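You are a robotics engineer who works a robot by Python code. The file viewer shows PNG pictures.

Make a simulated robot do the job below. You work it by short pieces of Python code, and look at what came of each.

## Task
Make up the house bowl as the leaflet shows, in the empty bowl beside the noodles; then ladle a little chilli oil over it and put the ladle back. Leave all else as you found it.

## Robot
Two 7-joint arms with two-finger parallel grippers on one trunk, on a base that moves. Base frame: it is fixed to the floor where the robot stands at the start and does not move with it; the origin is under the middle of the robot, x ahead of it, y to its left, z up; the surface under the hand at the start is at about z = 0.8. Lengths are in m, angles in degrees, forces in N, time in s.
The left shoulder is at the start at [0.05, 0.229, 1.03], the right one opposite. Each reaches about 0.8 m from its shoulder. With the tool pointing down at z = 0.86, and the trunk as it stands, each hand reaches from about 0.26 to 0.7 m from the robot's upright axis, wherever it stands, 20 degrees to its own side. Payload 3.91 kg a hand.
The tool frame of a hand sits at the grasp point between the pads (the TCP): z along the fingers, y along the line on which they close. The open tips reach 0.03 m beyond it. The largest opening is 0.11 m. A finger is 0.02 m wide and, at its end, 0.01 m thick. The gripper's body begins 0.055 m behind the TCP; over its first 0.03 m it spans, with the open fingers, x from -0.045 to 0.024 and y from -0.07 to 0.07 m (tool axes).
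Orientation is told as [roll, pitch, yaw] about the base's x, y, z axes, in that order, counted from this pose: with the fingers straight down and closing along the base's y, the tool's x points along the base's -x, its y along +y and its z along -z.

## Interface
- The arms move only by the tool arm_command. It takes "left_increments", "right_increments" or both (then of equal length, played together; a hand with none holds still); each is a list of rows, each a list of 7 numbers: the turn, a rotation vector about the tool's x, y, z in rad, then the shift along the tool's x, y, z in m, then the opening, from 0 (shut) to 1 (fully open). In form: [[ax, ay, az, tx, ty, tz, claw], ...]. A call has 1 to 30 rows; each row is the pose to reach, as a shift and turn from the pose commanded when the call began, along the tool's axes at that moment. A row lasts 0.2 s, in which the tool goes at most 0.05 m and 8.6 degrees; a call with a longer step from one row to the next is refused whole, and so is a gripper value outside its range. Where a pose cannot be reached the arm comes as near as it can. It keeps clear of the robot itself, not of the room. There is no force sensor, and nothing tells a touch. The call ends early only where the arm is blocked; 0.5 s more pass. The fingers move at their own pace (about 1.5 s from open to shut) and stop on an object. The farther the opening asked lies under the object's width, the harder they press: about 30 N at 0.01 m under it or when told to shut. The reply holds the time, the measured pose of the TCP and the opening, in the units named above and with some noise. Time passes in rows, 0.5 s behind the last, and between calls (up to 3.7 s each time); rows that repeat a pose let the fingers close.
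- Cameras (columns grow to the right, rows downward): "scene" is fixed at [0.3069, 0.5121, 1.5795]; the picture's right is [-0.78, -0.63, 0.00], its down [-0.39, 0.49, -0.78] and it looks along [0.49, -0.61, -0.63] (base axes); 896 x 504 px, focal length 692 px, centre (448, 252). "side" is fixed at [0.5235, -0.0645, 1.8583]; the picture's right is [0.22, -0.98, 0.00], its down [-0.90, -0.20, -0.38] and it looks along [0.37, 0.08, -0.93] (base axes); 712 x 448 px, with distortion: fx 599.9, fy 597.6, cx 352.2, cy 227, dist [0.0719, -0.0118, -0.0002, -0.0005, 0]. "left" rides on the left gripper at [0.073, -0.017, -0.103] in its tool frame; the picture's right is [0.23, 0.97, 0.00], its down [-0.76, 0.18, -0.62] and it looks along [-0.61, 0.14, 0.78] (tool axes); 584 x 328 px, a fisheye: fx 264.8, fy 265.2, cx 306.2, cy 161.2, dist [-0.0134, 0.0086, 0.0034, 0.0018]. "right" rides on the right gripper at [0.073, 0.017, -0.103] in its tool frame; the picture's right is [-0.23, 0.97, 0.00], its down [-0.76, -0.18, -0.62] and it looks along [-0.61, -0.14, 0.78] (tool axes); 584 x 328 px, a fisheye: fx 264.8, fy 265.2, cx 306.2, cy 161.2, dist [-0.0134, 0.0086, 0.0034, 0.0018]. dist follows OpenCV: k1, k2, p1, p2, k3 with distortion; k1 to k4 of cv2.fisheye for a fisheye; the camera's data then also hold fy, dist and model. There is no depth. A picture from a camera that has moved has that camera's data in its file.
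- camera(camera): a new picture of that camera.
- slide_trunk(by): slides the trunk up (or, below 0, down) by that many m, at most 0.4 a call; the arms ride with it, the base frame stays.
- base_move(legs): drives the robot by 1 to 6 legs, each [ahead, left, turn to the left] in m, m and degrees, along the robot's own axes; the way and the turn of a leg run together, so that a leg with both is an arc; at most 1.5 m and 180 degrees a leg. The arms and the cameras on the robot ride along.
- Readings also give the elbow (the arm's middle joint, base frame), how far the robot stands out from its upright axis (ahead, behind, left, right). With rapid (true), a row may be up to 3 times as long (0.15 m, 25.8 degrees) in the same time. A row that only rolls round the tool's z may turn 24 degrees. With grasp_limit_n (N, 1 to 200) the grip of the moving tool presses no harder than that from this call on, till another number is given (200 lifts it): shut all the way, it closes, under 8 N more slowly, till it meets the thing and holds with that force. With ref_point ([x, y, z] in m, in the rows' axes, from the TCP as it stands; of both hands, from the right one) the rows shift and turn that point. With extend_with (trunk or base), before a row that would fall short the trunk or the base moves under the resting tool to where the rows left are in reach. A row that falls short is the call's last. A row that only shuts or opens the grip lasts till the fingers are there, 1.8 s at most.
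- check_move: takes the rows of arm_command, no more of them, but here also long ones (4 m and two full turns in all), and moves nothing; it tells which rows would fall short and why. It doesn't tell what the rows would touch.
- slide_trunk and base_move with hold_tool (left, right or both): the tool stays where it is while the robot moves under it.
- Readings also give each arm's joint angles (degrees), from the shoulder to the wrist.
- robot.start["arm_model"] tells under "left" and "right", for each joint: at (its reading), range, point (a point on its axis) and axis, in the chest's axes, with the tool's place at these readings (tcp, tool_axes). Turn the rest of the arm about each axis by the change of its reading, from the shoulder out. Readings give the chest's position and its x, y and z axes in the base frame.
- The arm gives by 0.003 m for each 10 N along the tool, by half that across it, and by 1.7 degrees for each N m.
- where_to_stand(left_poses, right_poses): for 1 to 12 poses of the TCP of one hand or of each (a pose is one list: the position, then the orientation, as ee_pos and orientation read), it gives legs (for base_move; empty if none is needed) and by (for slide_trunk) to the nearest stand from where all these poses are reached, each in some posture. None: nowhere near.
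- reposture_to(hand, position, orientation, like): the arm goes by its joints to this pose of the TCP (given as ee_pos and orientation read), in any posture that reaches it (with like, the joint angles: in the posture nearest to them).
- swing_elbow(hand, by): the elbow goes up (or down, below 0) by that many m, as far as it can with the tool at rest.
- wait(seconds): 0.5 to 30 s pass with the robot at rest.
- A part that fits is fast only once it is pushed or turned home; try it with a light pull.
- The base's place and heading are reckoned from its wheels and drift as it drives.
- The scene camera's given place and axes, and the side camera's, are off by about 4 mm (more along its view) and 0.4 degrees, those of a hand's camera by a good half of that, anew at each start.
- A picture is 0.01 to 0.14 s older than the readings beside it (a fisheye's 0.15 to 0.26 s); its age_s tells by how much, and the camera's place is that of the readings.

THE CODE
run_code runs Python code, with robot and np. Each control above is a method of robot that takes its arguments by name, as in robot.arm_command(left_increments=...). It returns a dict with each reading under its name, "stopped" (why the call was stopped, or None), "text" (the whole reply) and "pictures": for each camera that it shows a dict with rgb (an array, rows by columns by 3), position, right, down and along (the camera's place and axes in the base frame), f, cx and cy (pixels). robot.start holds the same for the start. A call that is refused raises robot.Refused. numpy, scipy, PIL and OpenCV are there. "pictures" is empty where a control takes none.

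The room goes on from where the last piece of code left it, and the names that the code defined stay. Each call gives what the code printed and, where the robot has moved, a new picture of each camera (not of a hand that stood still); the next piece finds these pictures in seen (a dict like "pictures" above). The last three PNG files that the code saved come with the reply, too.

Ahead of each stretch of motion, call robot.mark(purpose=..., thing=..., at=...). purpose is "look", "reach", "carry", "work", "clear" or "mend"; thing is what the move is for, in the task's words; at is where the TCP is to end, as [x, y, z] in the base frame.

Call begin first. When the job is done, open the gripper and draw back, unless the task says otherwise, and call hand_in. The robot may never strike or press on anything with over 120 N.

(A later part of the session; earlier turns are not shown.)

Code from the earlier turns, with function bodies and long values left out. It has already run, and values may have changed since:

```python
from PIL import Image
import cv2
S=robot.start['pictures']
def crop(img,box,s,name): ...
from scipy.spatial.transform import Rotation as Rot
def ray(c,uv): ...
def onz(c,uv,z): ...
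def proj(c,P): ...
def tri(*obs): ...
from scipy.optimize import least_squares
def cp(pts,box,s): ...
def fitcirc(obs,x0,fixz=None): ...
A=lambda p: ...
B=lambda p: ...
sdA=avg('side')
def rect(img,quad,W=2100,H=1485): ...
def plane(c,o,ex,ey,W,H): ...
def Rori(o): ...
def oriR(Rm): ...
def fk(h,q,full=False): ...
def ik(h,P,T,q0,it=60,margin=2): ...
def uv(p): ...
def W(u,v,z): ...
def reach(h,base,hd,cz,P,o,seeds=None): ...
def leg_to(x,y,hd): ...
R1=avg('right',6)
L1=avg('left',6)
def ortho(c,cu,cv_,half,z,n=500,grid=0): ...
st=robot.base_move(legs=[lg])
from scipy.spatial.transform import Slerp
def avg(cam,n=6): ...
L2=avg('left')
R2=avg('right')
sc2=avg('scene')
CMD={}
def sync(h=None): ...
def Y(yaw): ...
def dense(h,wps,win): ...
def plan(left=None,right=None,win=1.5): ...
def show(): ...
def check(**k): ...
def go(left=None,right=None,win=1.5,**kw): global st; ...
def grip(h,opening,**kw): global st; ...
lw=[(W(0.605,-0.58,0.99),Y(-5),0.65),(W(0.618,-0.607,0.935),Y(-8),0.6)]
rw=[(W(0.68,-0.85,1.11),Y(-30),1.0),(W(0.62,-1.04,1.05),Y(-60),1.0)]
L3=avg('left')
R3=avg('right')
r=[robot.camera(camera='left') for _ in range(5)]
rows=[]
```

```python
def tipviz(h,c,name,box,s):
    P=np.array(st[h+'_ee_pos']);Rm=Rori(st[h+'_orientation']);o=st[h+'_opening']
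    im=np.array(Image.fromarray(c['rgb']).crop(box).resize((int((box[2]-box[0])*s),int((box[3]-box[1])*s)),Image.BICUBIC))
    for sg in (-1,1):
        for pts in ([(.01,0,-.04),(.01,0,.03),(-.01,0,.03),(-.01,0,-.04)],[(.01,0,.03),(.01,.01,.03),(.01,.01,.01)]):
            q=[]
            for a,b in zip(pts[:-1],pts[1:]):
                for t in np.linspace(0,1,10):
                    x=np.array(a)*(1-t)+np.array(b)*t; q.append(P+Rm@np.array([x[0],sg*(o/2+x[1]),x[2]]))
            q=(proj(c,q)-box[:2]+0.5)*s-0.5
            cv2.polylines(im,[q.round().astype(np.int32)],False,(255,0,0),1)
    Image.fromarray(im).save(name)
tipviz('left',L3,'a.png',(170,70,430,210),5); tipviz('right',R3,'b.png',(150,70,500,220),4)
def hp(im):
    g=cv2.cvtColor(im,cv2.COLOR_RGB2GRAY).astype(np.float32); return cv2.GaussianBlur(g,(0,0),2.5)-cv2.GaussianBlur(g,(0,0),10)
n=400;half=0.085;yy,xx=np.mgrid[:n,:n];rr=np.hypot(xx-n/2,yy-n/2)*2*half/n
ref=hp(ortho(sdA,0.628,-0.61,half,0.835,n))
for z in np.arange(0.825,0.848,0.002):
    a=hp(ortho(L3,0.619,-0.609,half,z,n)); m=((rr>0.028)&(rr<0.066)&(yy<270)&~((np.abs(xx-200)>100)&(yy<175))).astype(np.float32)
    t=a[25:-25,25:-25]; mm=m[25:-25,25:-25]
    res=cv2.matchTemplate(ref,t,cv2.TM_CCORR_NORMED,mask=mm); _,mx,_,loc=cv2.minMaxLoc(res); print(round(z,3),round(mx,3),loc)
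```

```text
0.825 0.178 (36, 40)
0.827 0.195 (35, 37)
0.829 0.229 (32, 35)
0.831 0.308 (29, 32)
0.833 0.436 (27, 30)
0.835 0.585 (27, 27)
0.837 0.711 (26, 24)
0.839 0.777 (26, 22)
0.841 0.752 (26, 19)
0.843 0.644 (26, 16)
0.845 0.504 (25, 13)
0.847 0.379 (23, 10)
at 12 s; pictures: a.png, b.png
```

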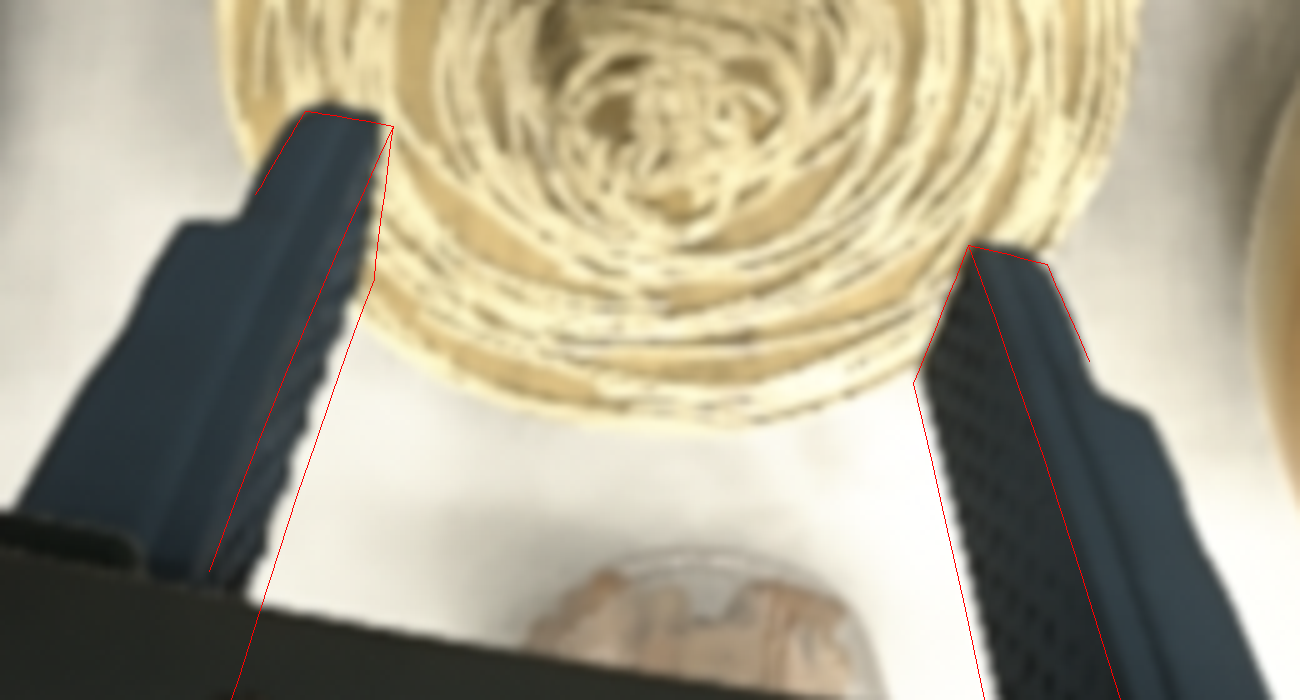

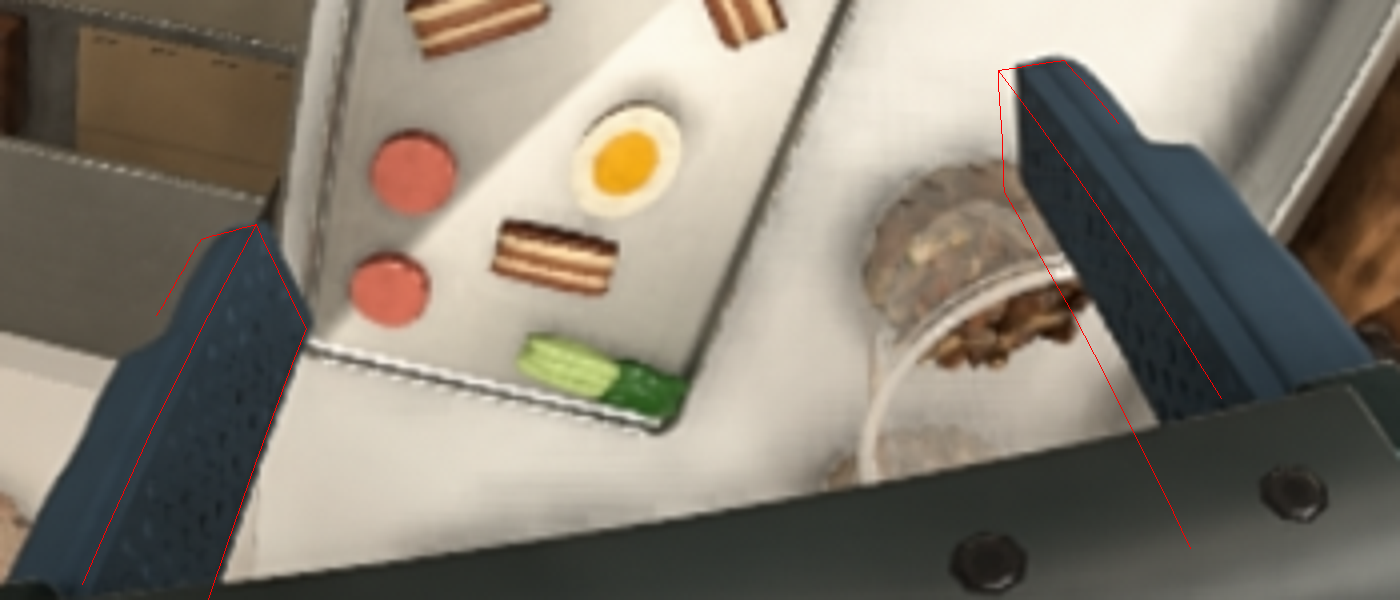

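```python
OFF={'left':0.0007,'right':-0.0017}
def hcam(h,n=5):
    c=avg(h,n); c['position']=c['position']+OFF[h]*Rori(st[h+'_orientation'])[:,1]; return c
def rimfit(cams,cu,cv_,z,r):
    # yellow rim: brightest yellow ridge along radial lines
    obs=[]
    for c in cams:
        pts=[]
        for a in np.radians(np.arange(0,360,6)):
            rs=np.linspace(r-0.012,r+0.012,49); P=np.array([W(cu+x*np.cos(a),cv_+x*np.sin(a),z) for x in rs]); q=proj(c,P)
            if q.min()<2 or q[:,0].max()>c['rgb'].shape[1]-3 or q[:,1].max()>c['rgb'].shape[0]-3: continue
            v=cv2.remap(c['rgb'].astype(np.float32),q[:,0].astype(np.float32)[None],q[:,1].astype(np.float32)[None],cv2.INTER_CUBIC)[0]
            if v.sum(1).min()<230: continue
            s=v[:,0]*1.6-v[:,2]; i=s.argmax()
            if 3<i<45 and v[i,0]-v[i,2]>55: pts.append(q[i])
        obs.append((c,np.array(pts))); print(len(pts),end=' ')
    def res(x): return np.concatenate([np.hypot(*(onz(c,p,x[2])[:,:2]-x[:2]).T)-x[3] for c,p in obs])
    x=least_squares(res,np.r_[W(cu,cv_,z),r],loss='soft_l1',f_scale=0.001).x
    return uv(x[:3]),x[3]
print(rimfit([L3,L2],0.63,-0.41,0.883,0.093),rimfit([L3,L1],0.63,-0.41,0.883,0.093),rimfit([L1,L2,L3,R1,R2],0.63,-0.41,0.883,0.093),rimfit([sdA,sc2],0.64,-0.41,0.883,0.093))
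CMD['left'][0]=np.array(st['left_ee_pos'])
go(left=[(W(0.6175,-0.608,0.895),None,0.52,0.03),(W(0.6175,-0.608,0.870),None,0.5,0.015)])
grip('left',0.0,grasp_limit_n=15)
```

```text
44 53 44 43 43 53 44 24 17 40 58 (array([ 0.6262, -0.4126,  0.8856]), np.float64(0.09193704124426931)) (array([ 0.6266, -0.4129,  0.8857]), np.float64(0.09182866062803531)) (array([ 0.6263, -0.4125,  0.8858]), np.float64(0.09196826860670114)) (array([ 0.6415, -0.4103,  0.8816]), np.float64(0.09273645400629811))
left uvz [ 0.6178 -0.6037  0.8712] ori [0.0, 0.1, -0.1] open 0.0554 err [-0.3  4.3  1.2] q [88.7, -0.6, -101.8, 89.1, 89.0, -78.3, 69.9] elbow [ 0.539 -0.323  1.121]
right uvz [ 0.6201 -1.0386  1.0511] ori [0.3, 0.0, -52.3] open 0.1099 err [-0.1  1.4  1.1] q [124.0, 100.7, -98.6, 109.1, -87.4, 115.4, -98.3] elbow [ 0.362 -1.122  1.11 ]
t 13.4 stopped None chest [0.3073, -0.5619, 1.1342]
left uvz [ 0.618  -0.6039  0.8715] ori [-0.1, 0.2, -0.2] open 0.0408 err [-0.1  4.2  1.5] q [88.6, -0.6, -101.7, 89.0, 89.0, -78.3, 69.7] elbow [ 0.539 -0.323  1.121]
right uvz [ 0.62   -1.0387  1.0511] ori [0.3, 0.0, -52.3] open 0.1099 err [-0.2  1.3  1.1] q [124.0, 100.7, -98.6, 109.1, -87.4, 115.4, -98.3] elbow [ 0.362 -1.122  1.11 ]
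t 14.6 stopped None chest [0.3073, -0.5619, 1.1342]
at 15 s; pictures: scene, left, side
```

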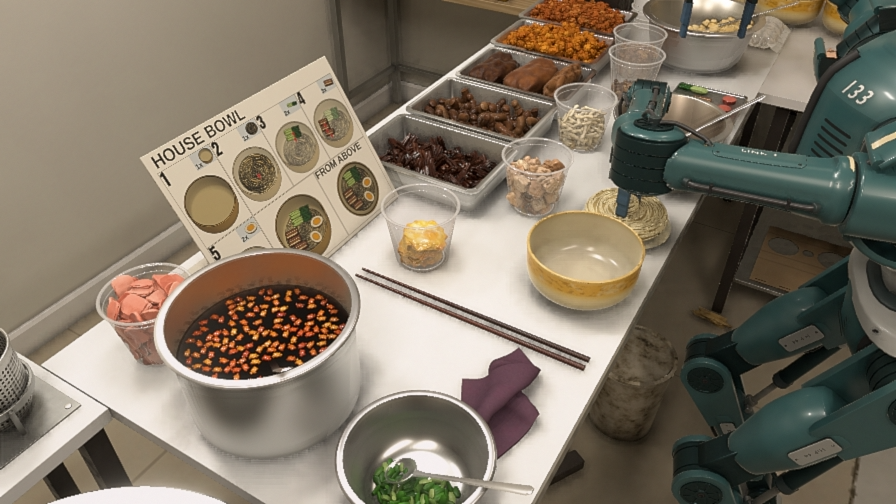

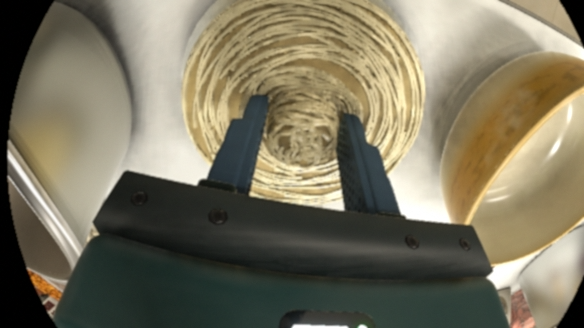

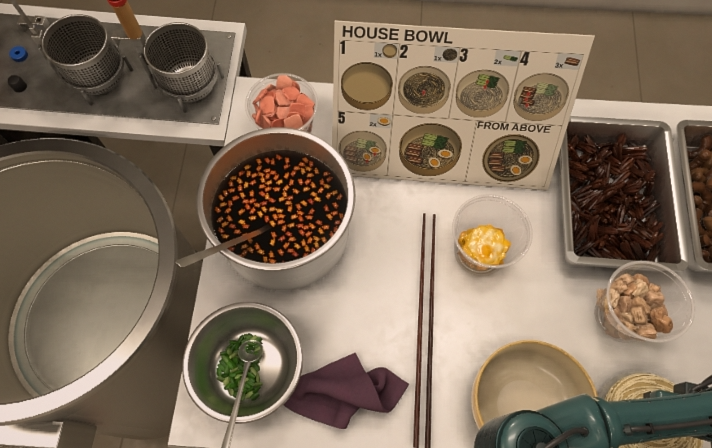

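```python
L4=hcam('left')
CMD['left'][0]=W(0.6177,-0.6040,0.8722)
BU,BV=0.6263,-0.4125
robot.mark(purpose='carry',thing='noodles',at=[float(x) for x in W(BU,BV,0.875)])
go(left=[(W(0.6177,-0.604,0.90),None,None,0.015),(W(0.619,-0.595,0.985),None,None,0.03),(W(BU,BV,0.985),Y(5),None,0.035)])
L5=hcam('left'); sc3=avg('scene')
crop(sc3['rgb'],(510,110,690,320),6,'a.png')
```

```text
left uvz [ 0.6264 -0.412   0.9821] ori [-0.4, 0.0, 12.6] open 0.0408 err [ 0.   0.5 -2.9] q [98.5, 32.7, -93.8, 105.6, 97.3, -88.7, 65.2] elbow [ 0.46  -0.16   1.177]
right uvz [ 0.6204 -1.0387  1.0514] ori [0.3, 0.1, -52.3] open 0.1099 err [0.2 1.3 1.4] q [123.8, 100.9, -98.8, 109.2, -87.6, 115.0, -98.4] elbow [ 0.36  -1.119  1.108]
t 17.4 stopped None chest [0.3079, -0.5629, 1.1357]
at 17 s; pictures: scene, left, side, a.png
```

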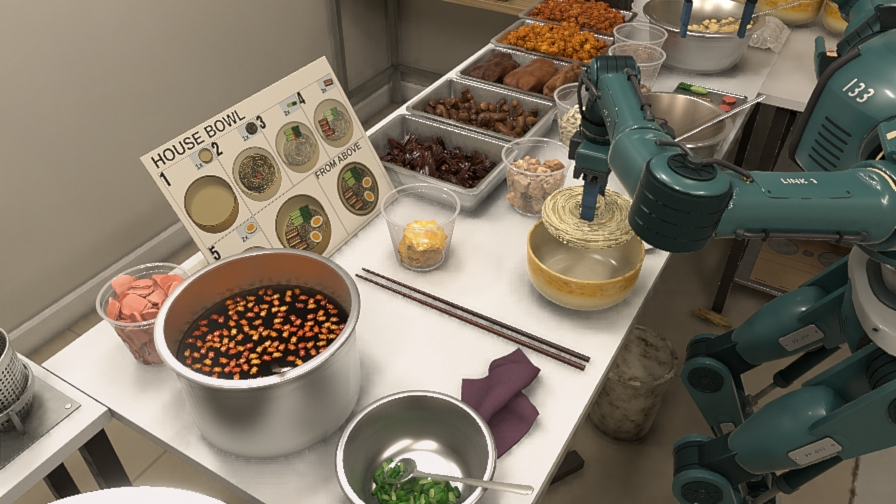

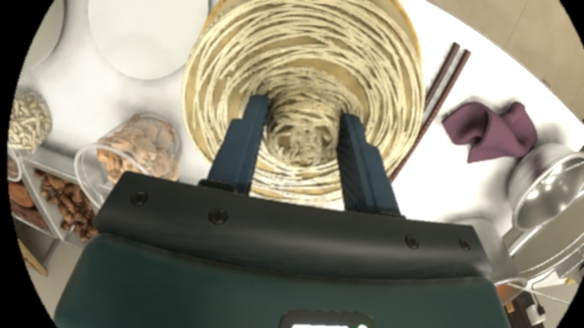

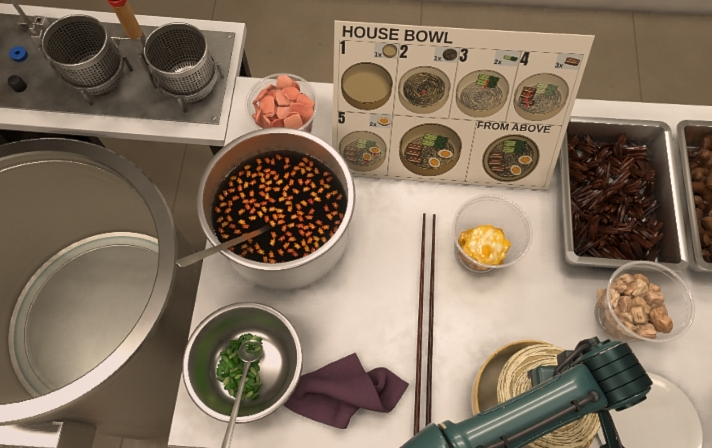

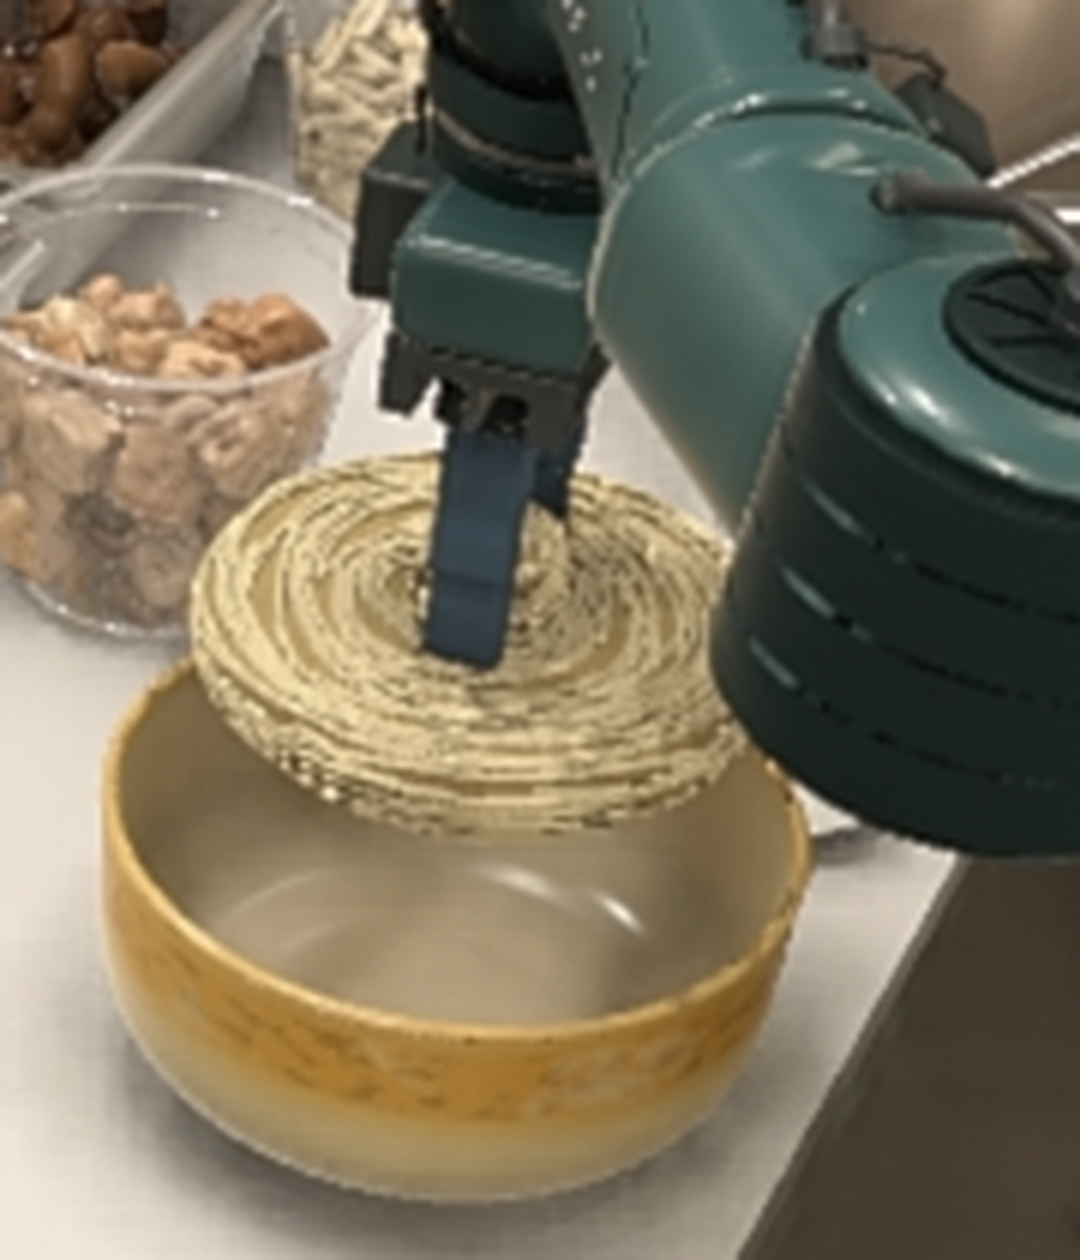

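```python
Image.fromarray(np.hstack([ortho(L5,BU,BV,0.1,0.950,600,0.02),ortho(L5,0.62,-0.61,0.1,0.797,600,0.02),ortho(L1,0.62,-0.61,0.1,0.797,600,0.02)])).save('a.png')
Image.fromarray(np.hstack([ortho(c,BU,BV,0.07,0.797,550,0.02) for c in (L1,L2,R1)])).save('b.png')
```

```text
at 17 s; pictures: a.png, b.png
```

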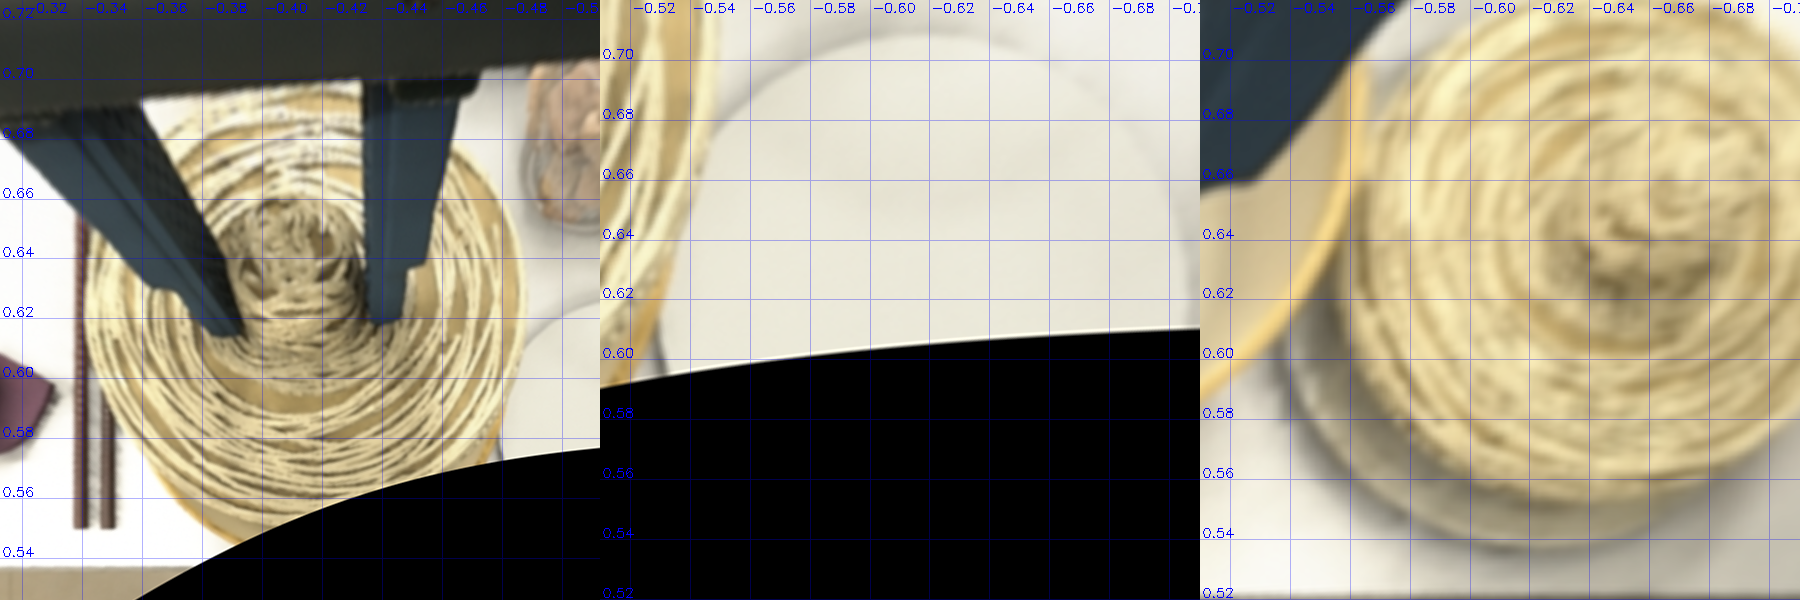

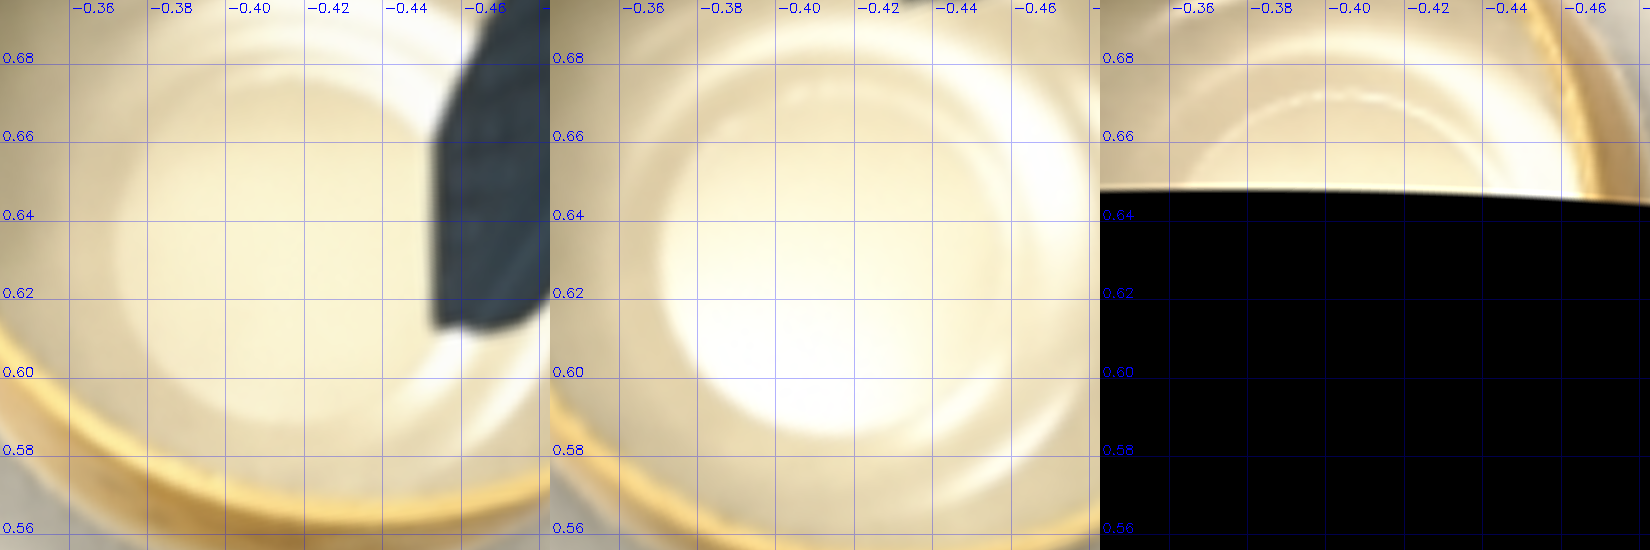

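```python
go(left=[(W(0.6285,-0.411,0.90),None,None,0.03),(W(0.6285,-0.411,0.876),None,None,0.01)])
L6=hcam('left')
Image.fromarray(np.hstack([ortho(L4,0.618,-0.604,0.1,0.8395,700,0.02),ortho(L6,BU,BV,0.1,0.8435,700,0.02)])).save('a.png')
```

```text
left uvz [ 0.6283 -0.4107  0.8782] ori [-0.4, -0.1, 12.6] open 0.0408 err [-0.3  0.3  2.2] q [89.1, 31.7, -101.1, 104.1, 86.5, -78.7, 65.5] elbow [ 0.468 -0.164  1.128]
right uvz [ 0.6204 -1.0372  1.0519] ori [0.3, 0.1, -52.3] open 0.1099 err [-0.   2.8  1.9] q [122.8, 100.6, -97.5, 109.0, -87.2, 115.2, -98.3] elbow [ 0.359 -1.121  1.113]
t 19.3 stopped None chest [0.3073, -0.5622, 1.1346]
at 19 s; pictures: scene, left, side, a.png
```

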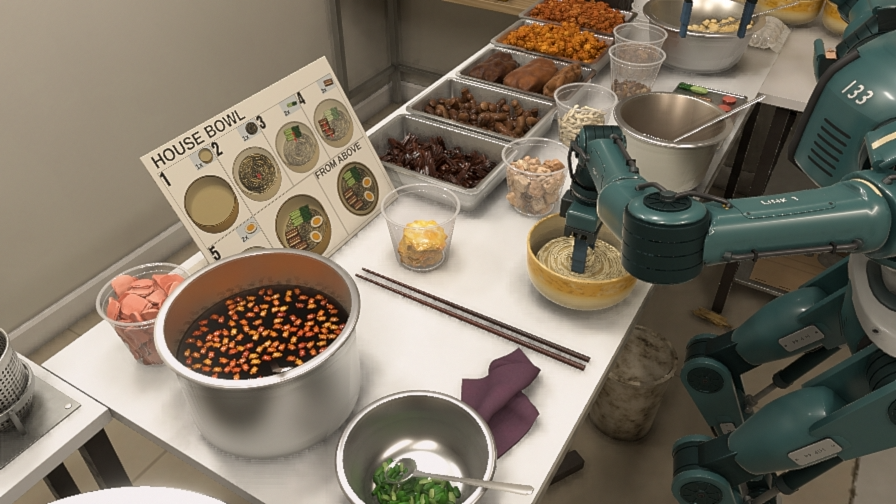

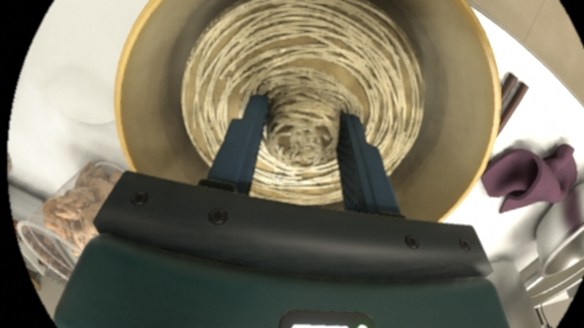

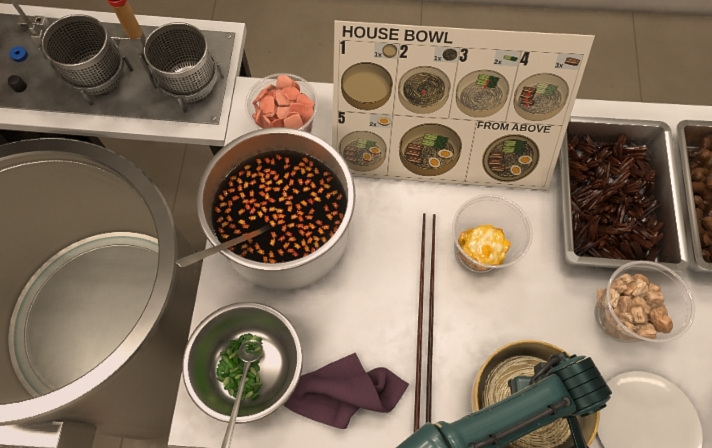

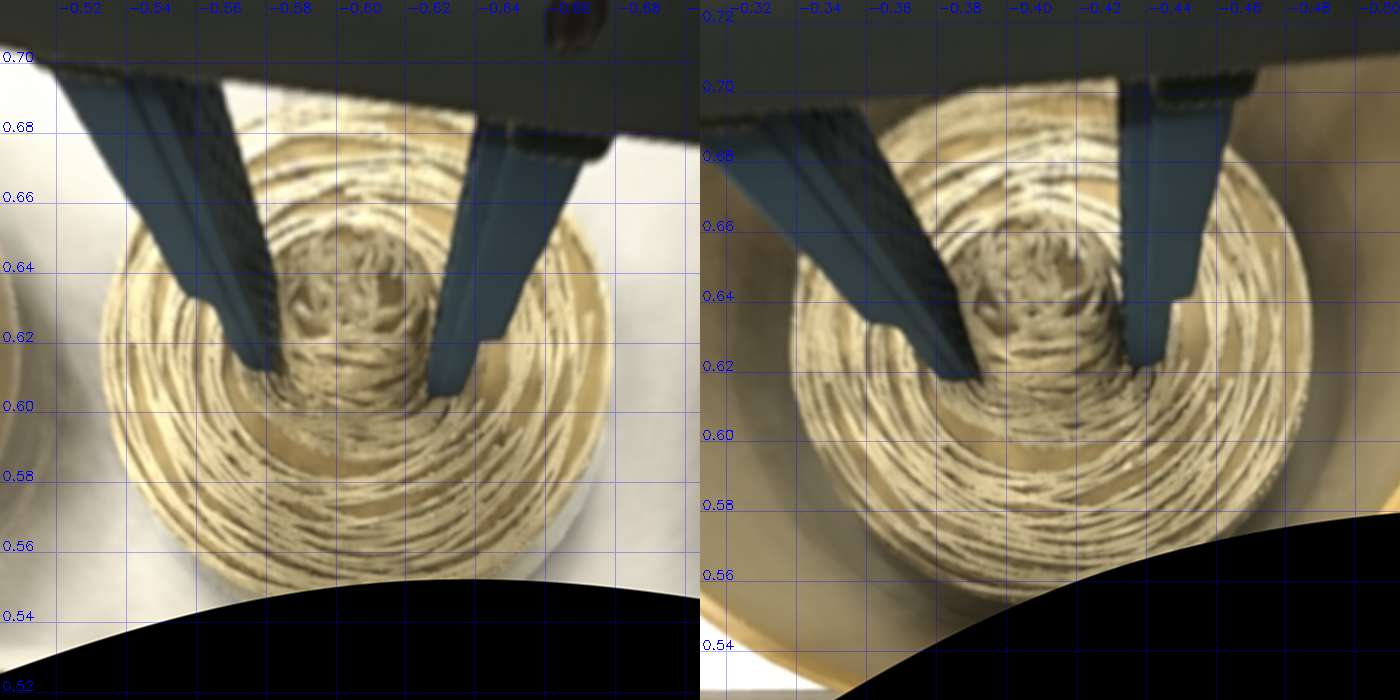

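```python
for c,yaw in ((R1,8.4),(R2,19.9),(R3,-52.4)):
    if 'fixed' not in c: c['position']=c['position']+OFF['right']*Rori([0,0,yaw])[:,1]; c['fixed']=1
sc4=avg('scene')
Image.fromarray(np.vstack([np.hstack([ortho(c,0.63,-1.19,0.09,z,500,0.02) for c in (R3,R1,R2)]) for z in (0.80,0.815)])).save('a.png')
Image.fromarray(np.hstack([ortho(R1,0.62,-0.84,0.17,0.94,750,0.02),ortho(sc4,0.635,-0.84,0.17,0.936,750,0.02)])).save('b.png')
crop(sc4['rgb'],(605,65,775,200),8,'c.png')
```

```text
at 19 s; pictures: a.png, b.png, c.png
```

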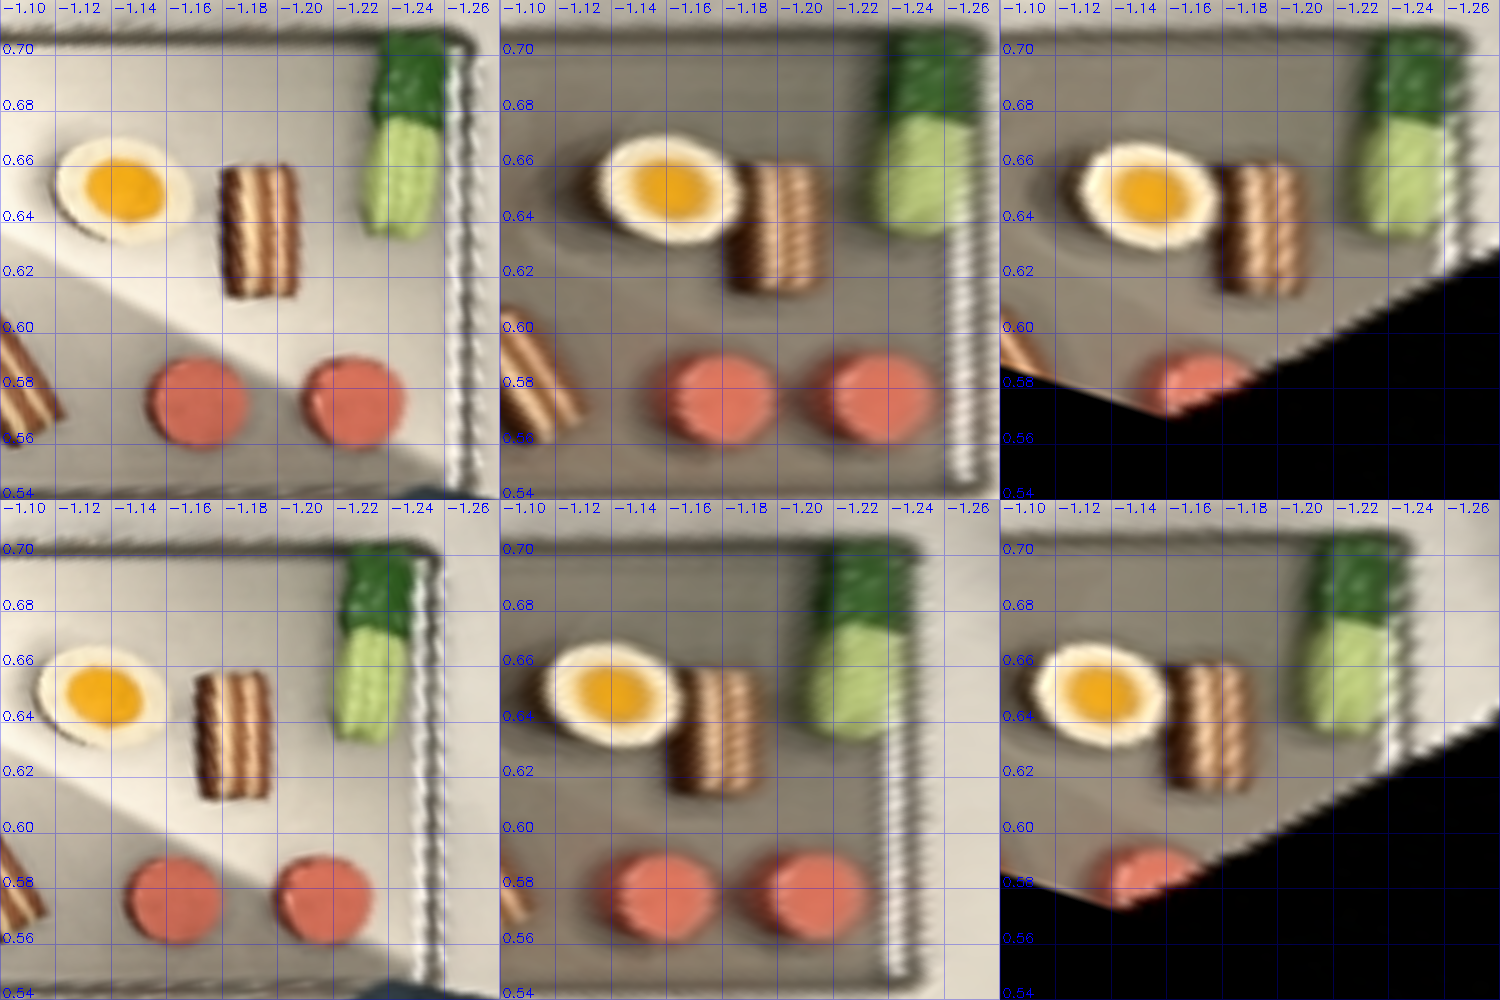

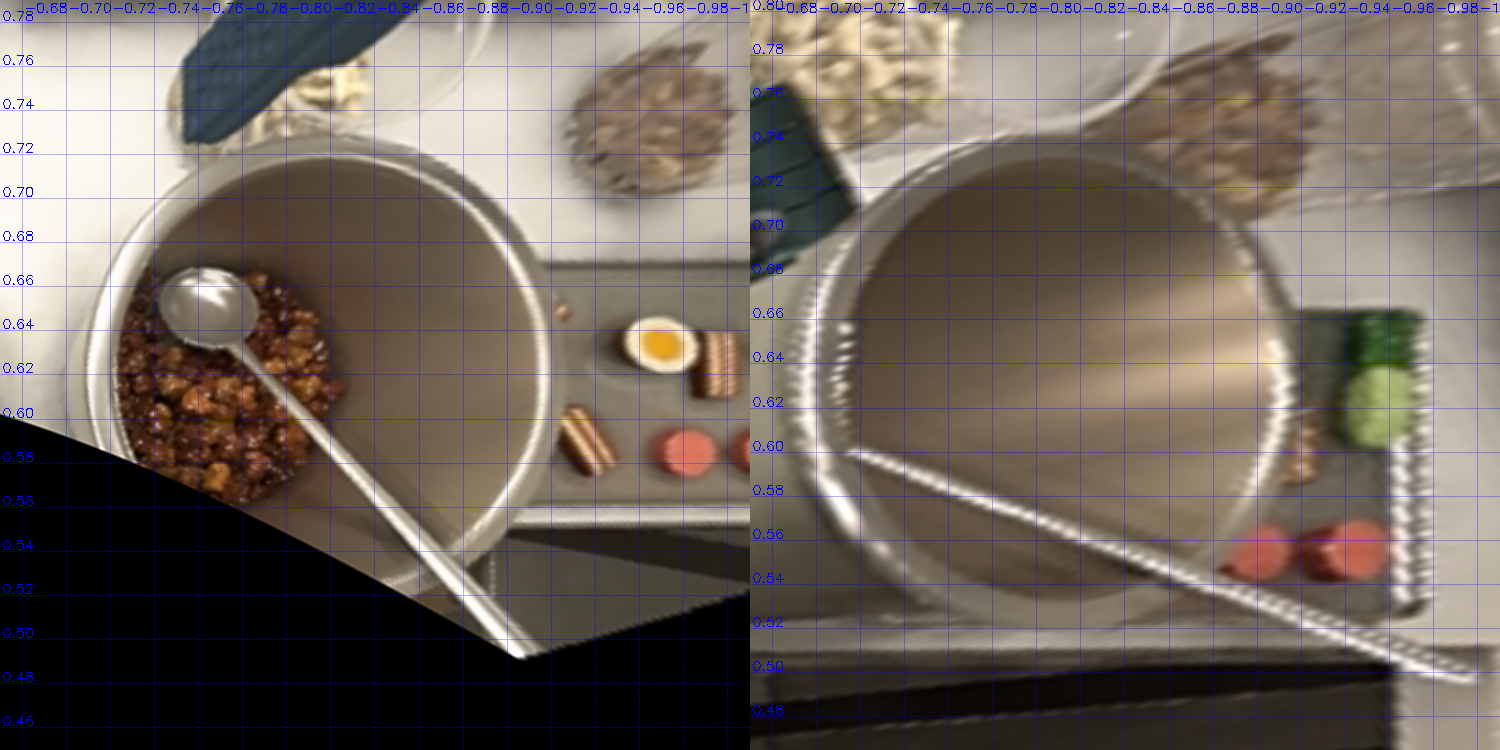

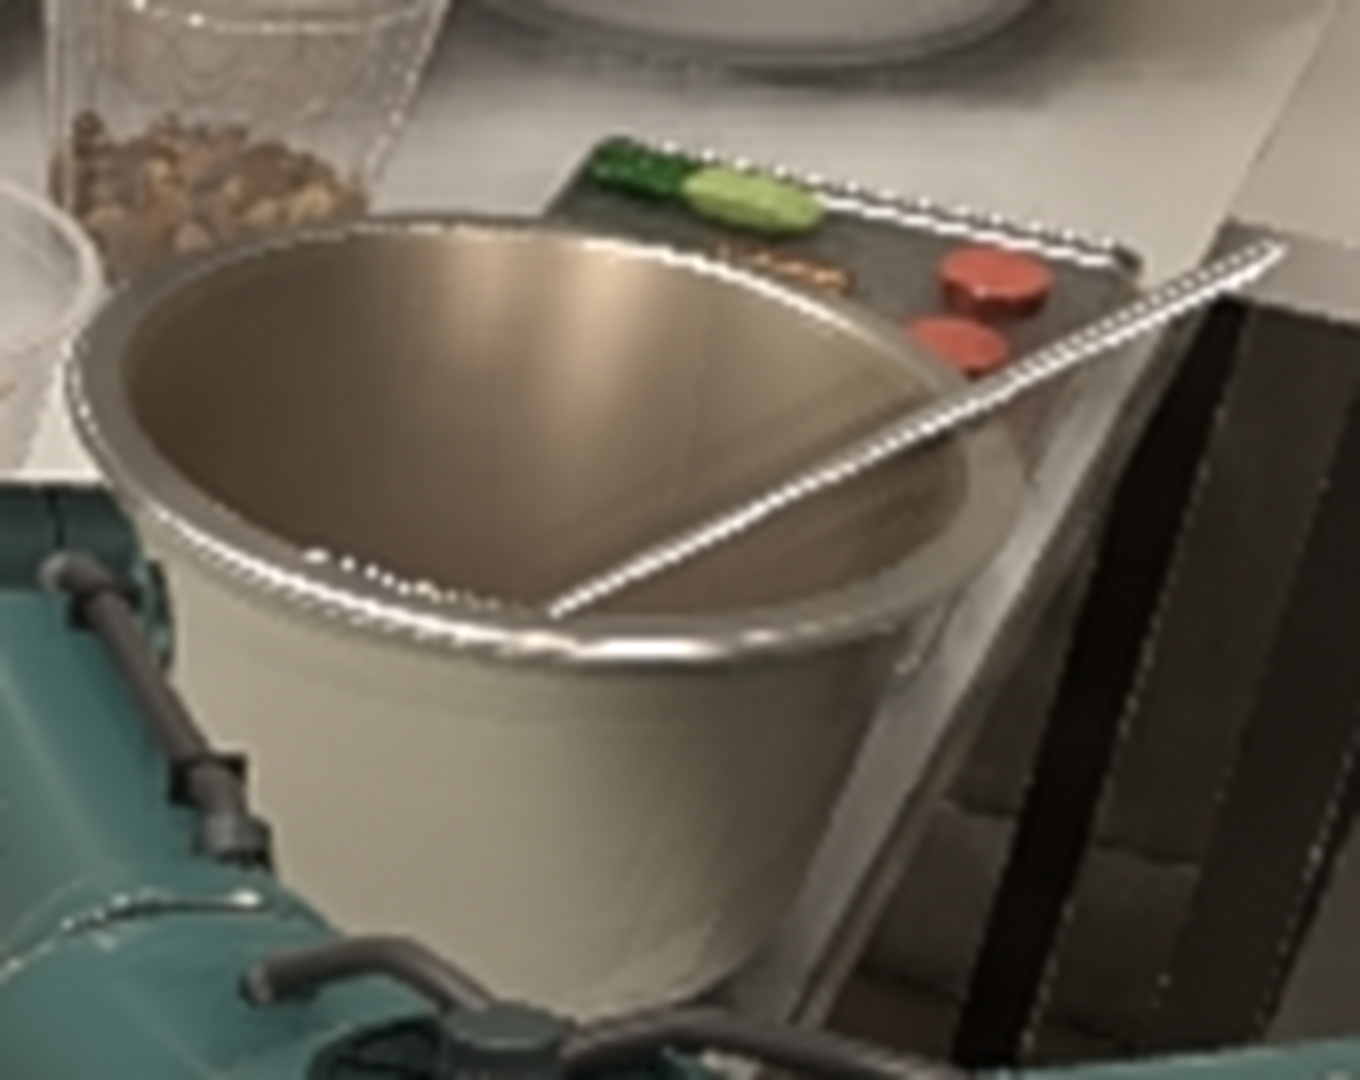

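```python
Image.fromarray(np.vstack([np.hstack([ortho(c,0.72,-1.2,0.25,z,560,0.05) for c in (R3,R1,R2)]) for z in (0.90,0.93)])).save('a.png')
Image.fromarray(np.hstack([ortho(sc4,0.73,-1.3,0.35,z,700,0.05) for z in (0.90,0.93)])).save('b.png')
crop(S['scene']['rgb'],(590,50,780,330),4.5,'c.png')
```

```text
at 19 s; pictures: a.png, b.png, c.png
```

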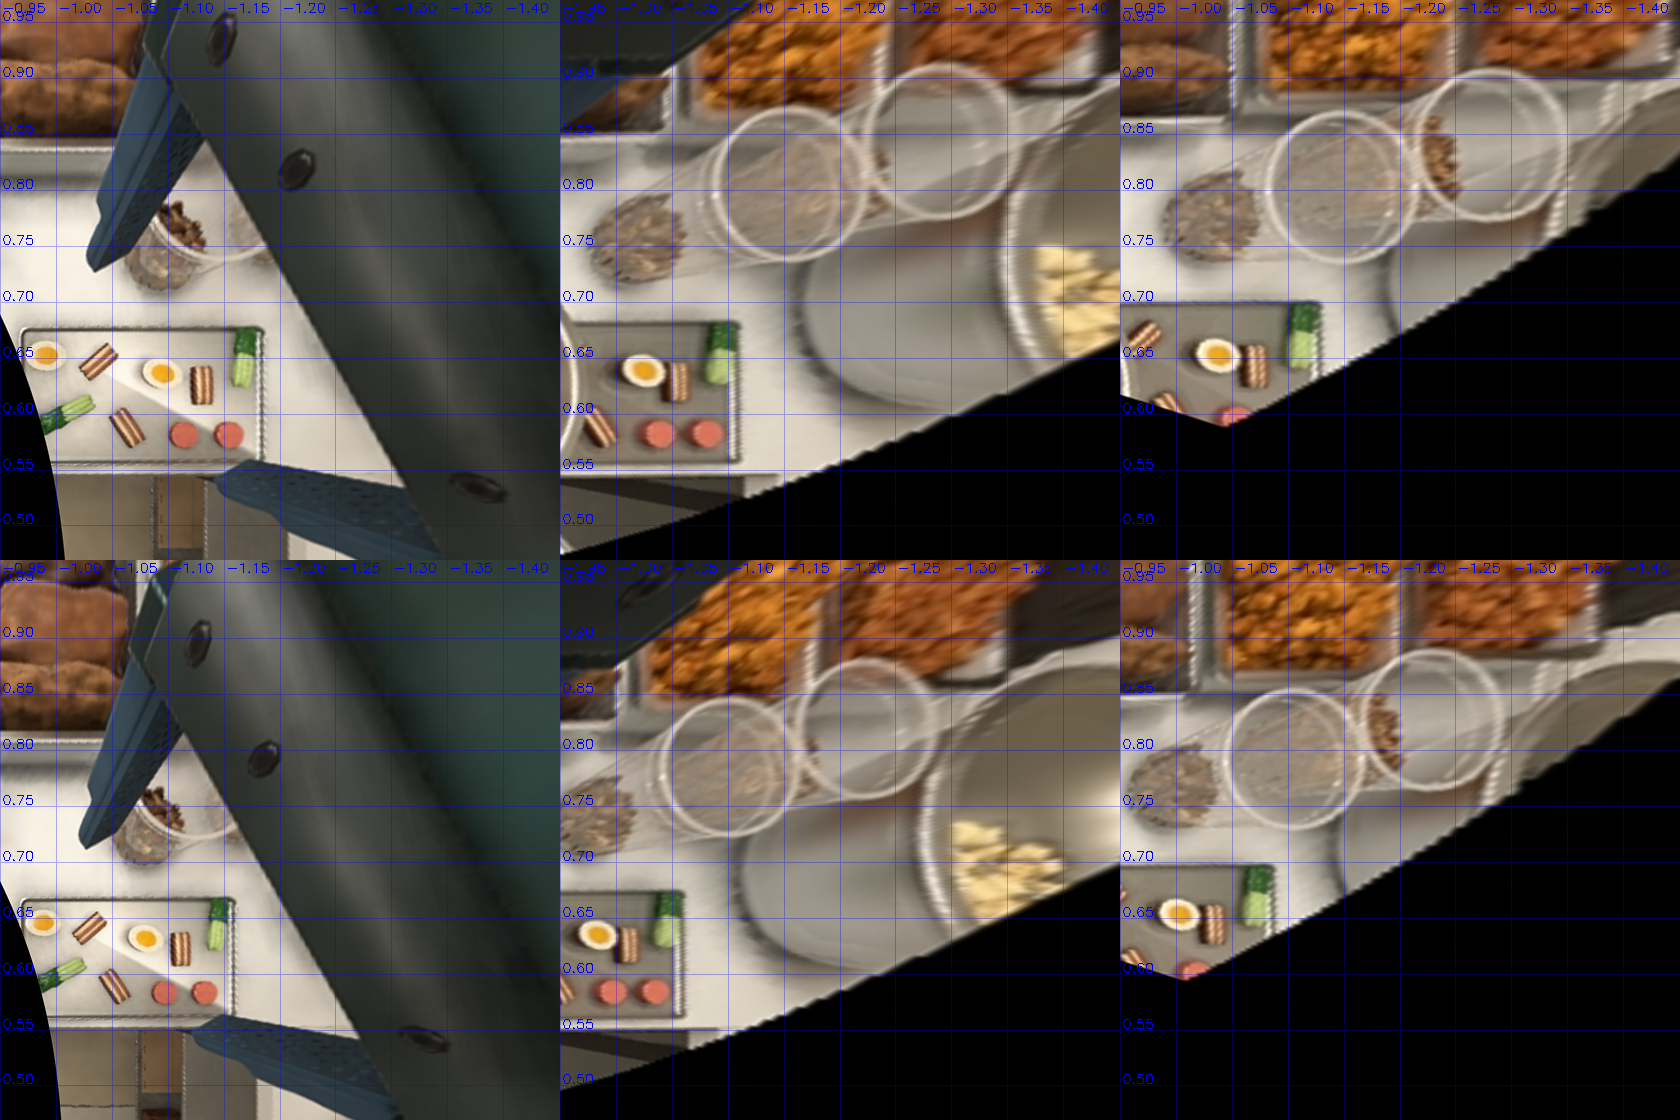

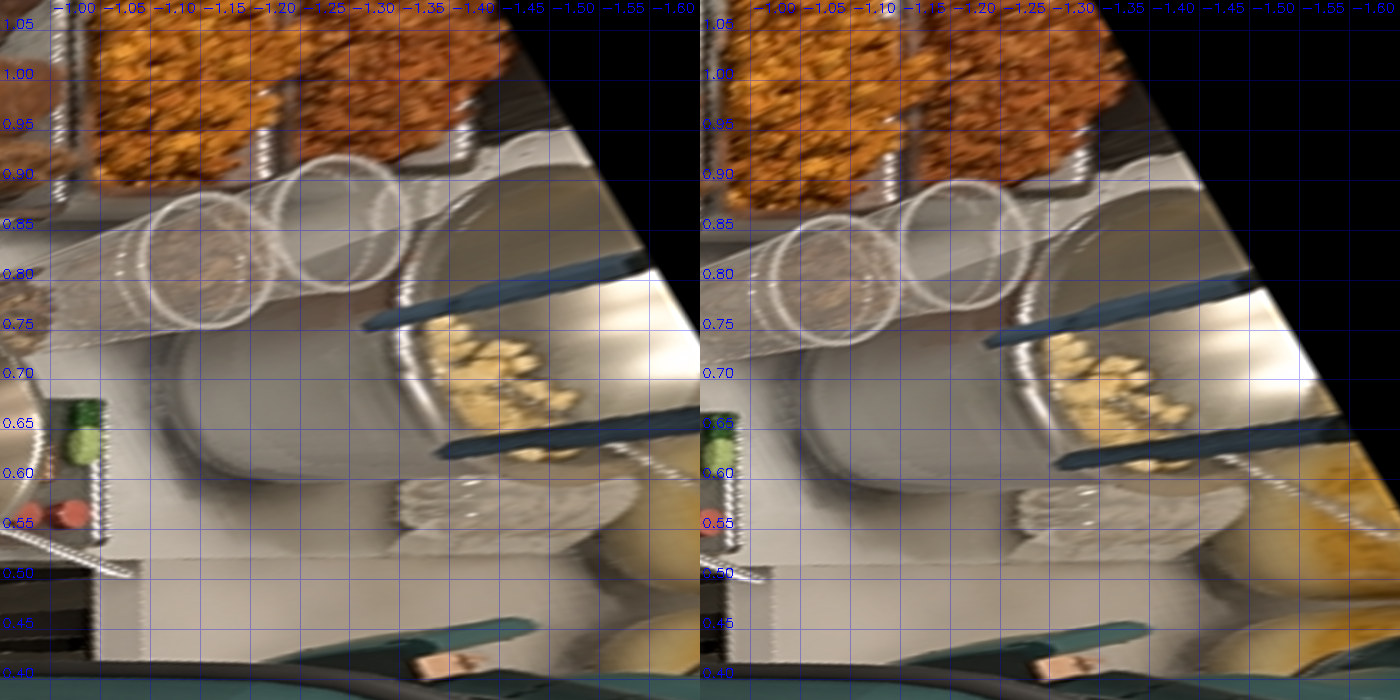

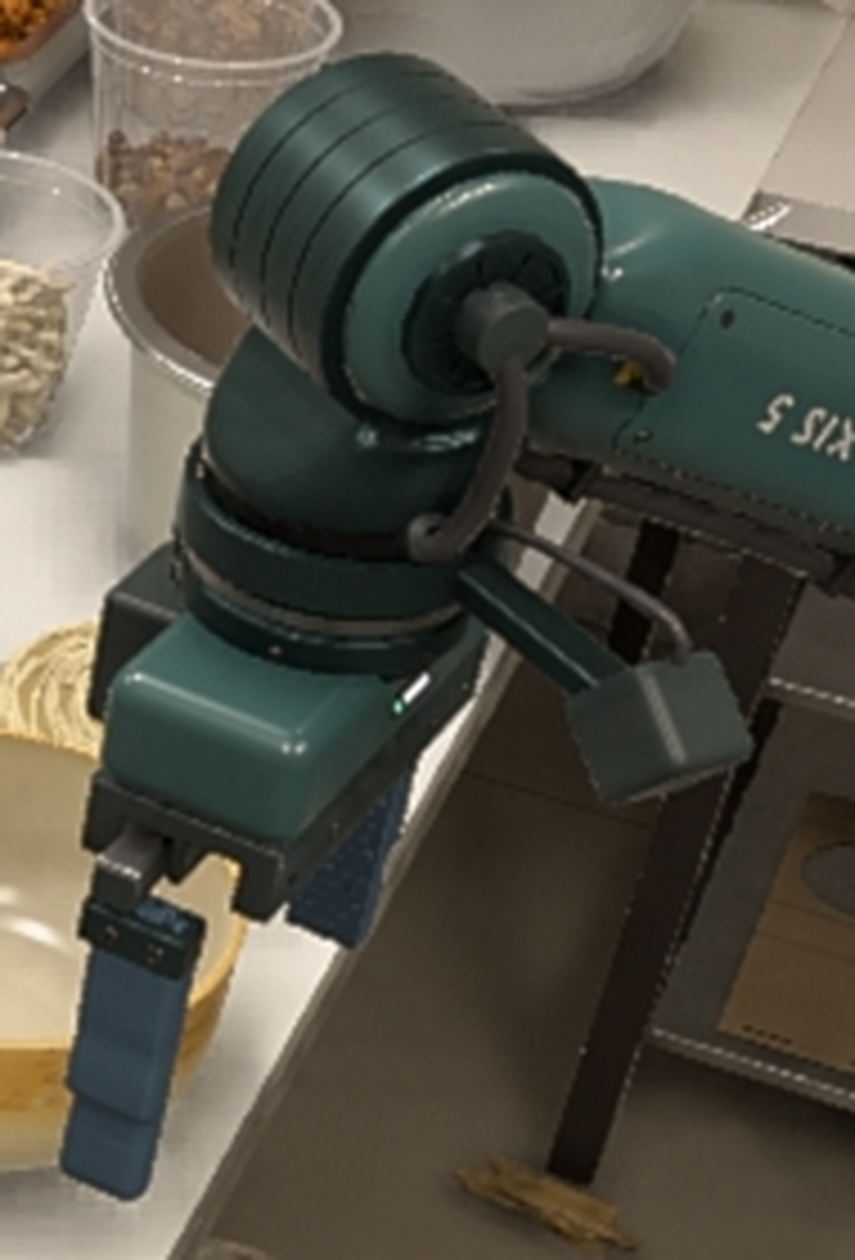

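```python
PARK=W(0.41,-0.13,1.02); RP=Rori([0,-22,-18+7.8])
robot.mark(purpose='clear',thing='noodles',at=[float(x) for x in PARK])
grip('left',0.056)
lw=[(W(0.627,-0.41,0.965),None,0.6,0.035),(W(0.55,-0.30,1.01),Rori([0,-10,3]),0.8),(PARK,RP,0.8)]
go(left=lw)
L7=hcam('left'); sd5=avg('side'); sc5=avg('scene')
Image.fromarray(np.hstack([ortho(L7,BU,BV,0.11,0.845,560,0.02),ortho(sd5,BU+0.0152,BV+0.002,0.11,0.841,560,0.02),ortho(sc5,BU+0.0152,BV+0.002,0.11,0.841,560,0.02)])).save('a.png')
```

```text
left uvz [ 0.628  -0.4118  0.8774] ori [-0.3, 0.0, 13.0] open 0.0557 err [-0.4 -0.9  1.4] q [89.0, 31.7, -101.1, 104.0, 86.4, -78.7, 65.9] elbow [ 0.468 -0.163  1.13 ]
right uvz [ 0.6201 -1.0372  1.0515] ori [0.3, 0.0, -52.3] open 0.1099 err [-0.3  2.7  1.5] q [122.7, 100.6, -97.5, 109.1, -87.3, 115.1, -98.3] elbow [ 0.359 -1.121  1.113]
t 19.8 stopped None chest [0.3071, -0.5623, 1.1347]
left uvz [ 0.4114 -0.1292  1.0209] ori [-0.1, -22.3, -10.0] open 0.0873 err [1.3 1.  0.9] q [109.0, 116.2, -89.4, 131.1, 100.9, -87.2, -13.4] elbow [ 0.059 -0.109  1.096]
right uvz [ 0.62   -1.0373  1.0515] ori [0.3, 0.1, -52.3] open 0.1099 err [-0.4  2.6  1.5] q [123.2, 100.8, -98.2, 109.2, -87.4, 114.9, -98.4] elbow [ 0.359 -1.121  1.114]
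t 22.9 stopped None chest [0.3073, -0.5619, 1.1369]
at 23 s; pictures: scene, left, side, a.png
```

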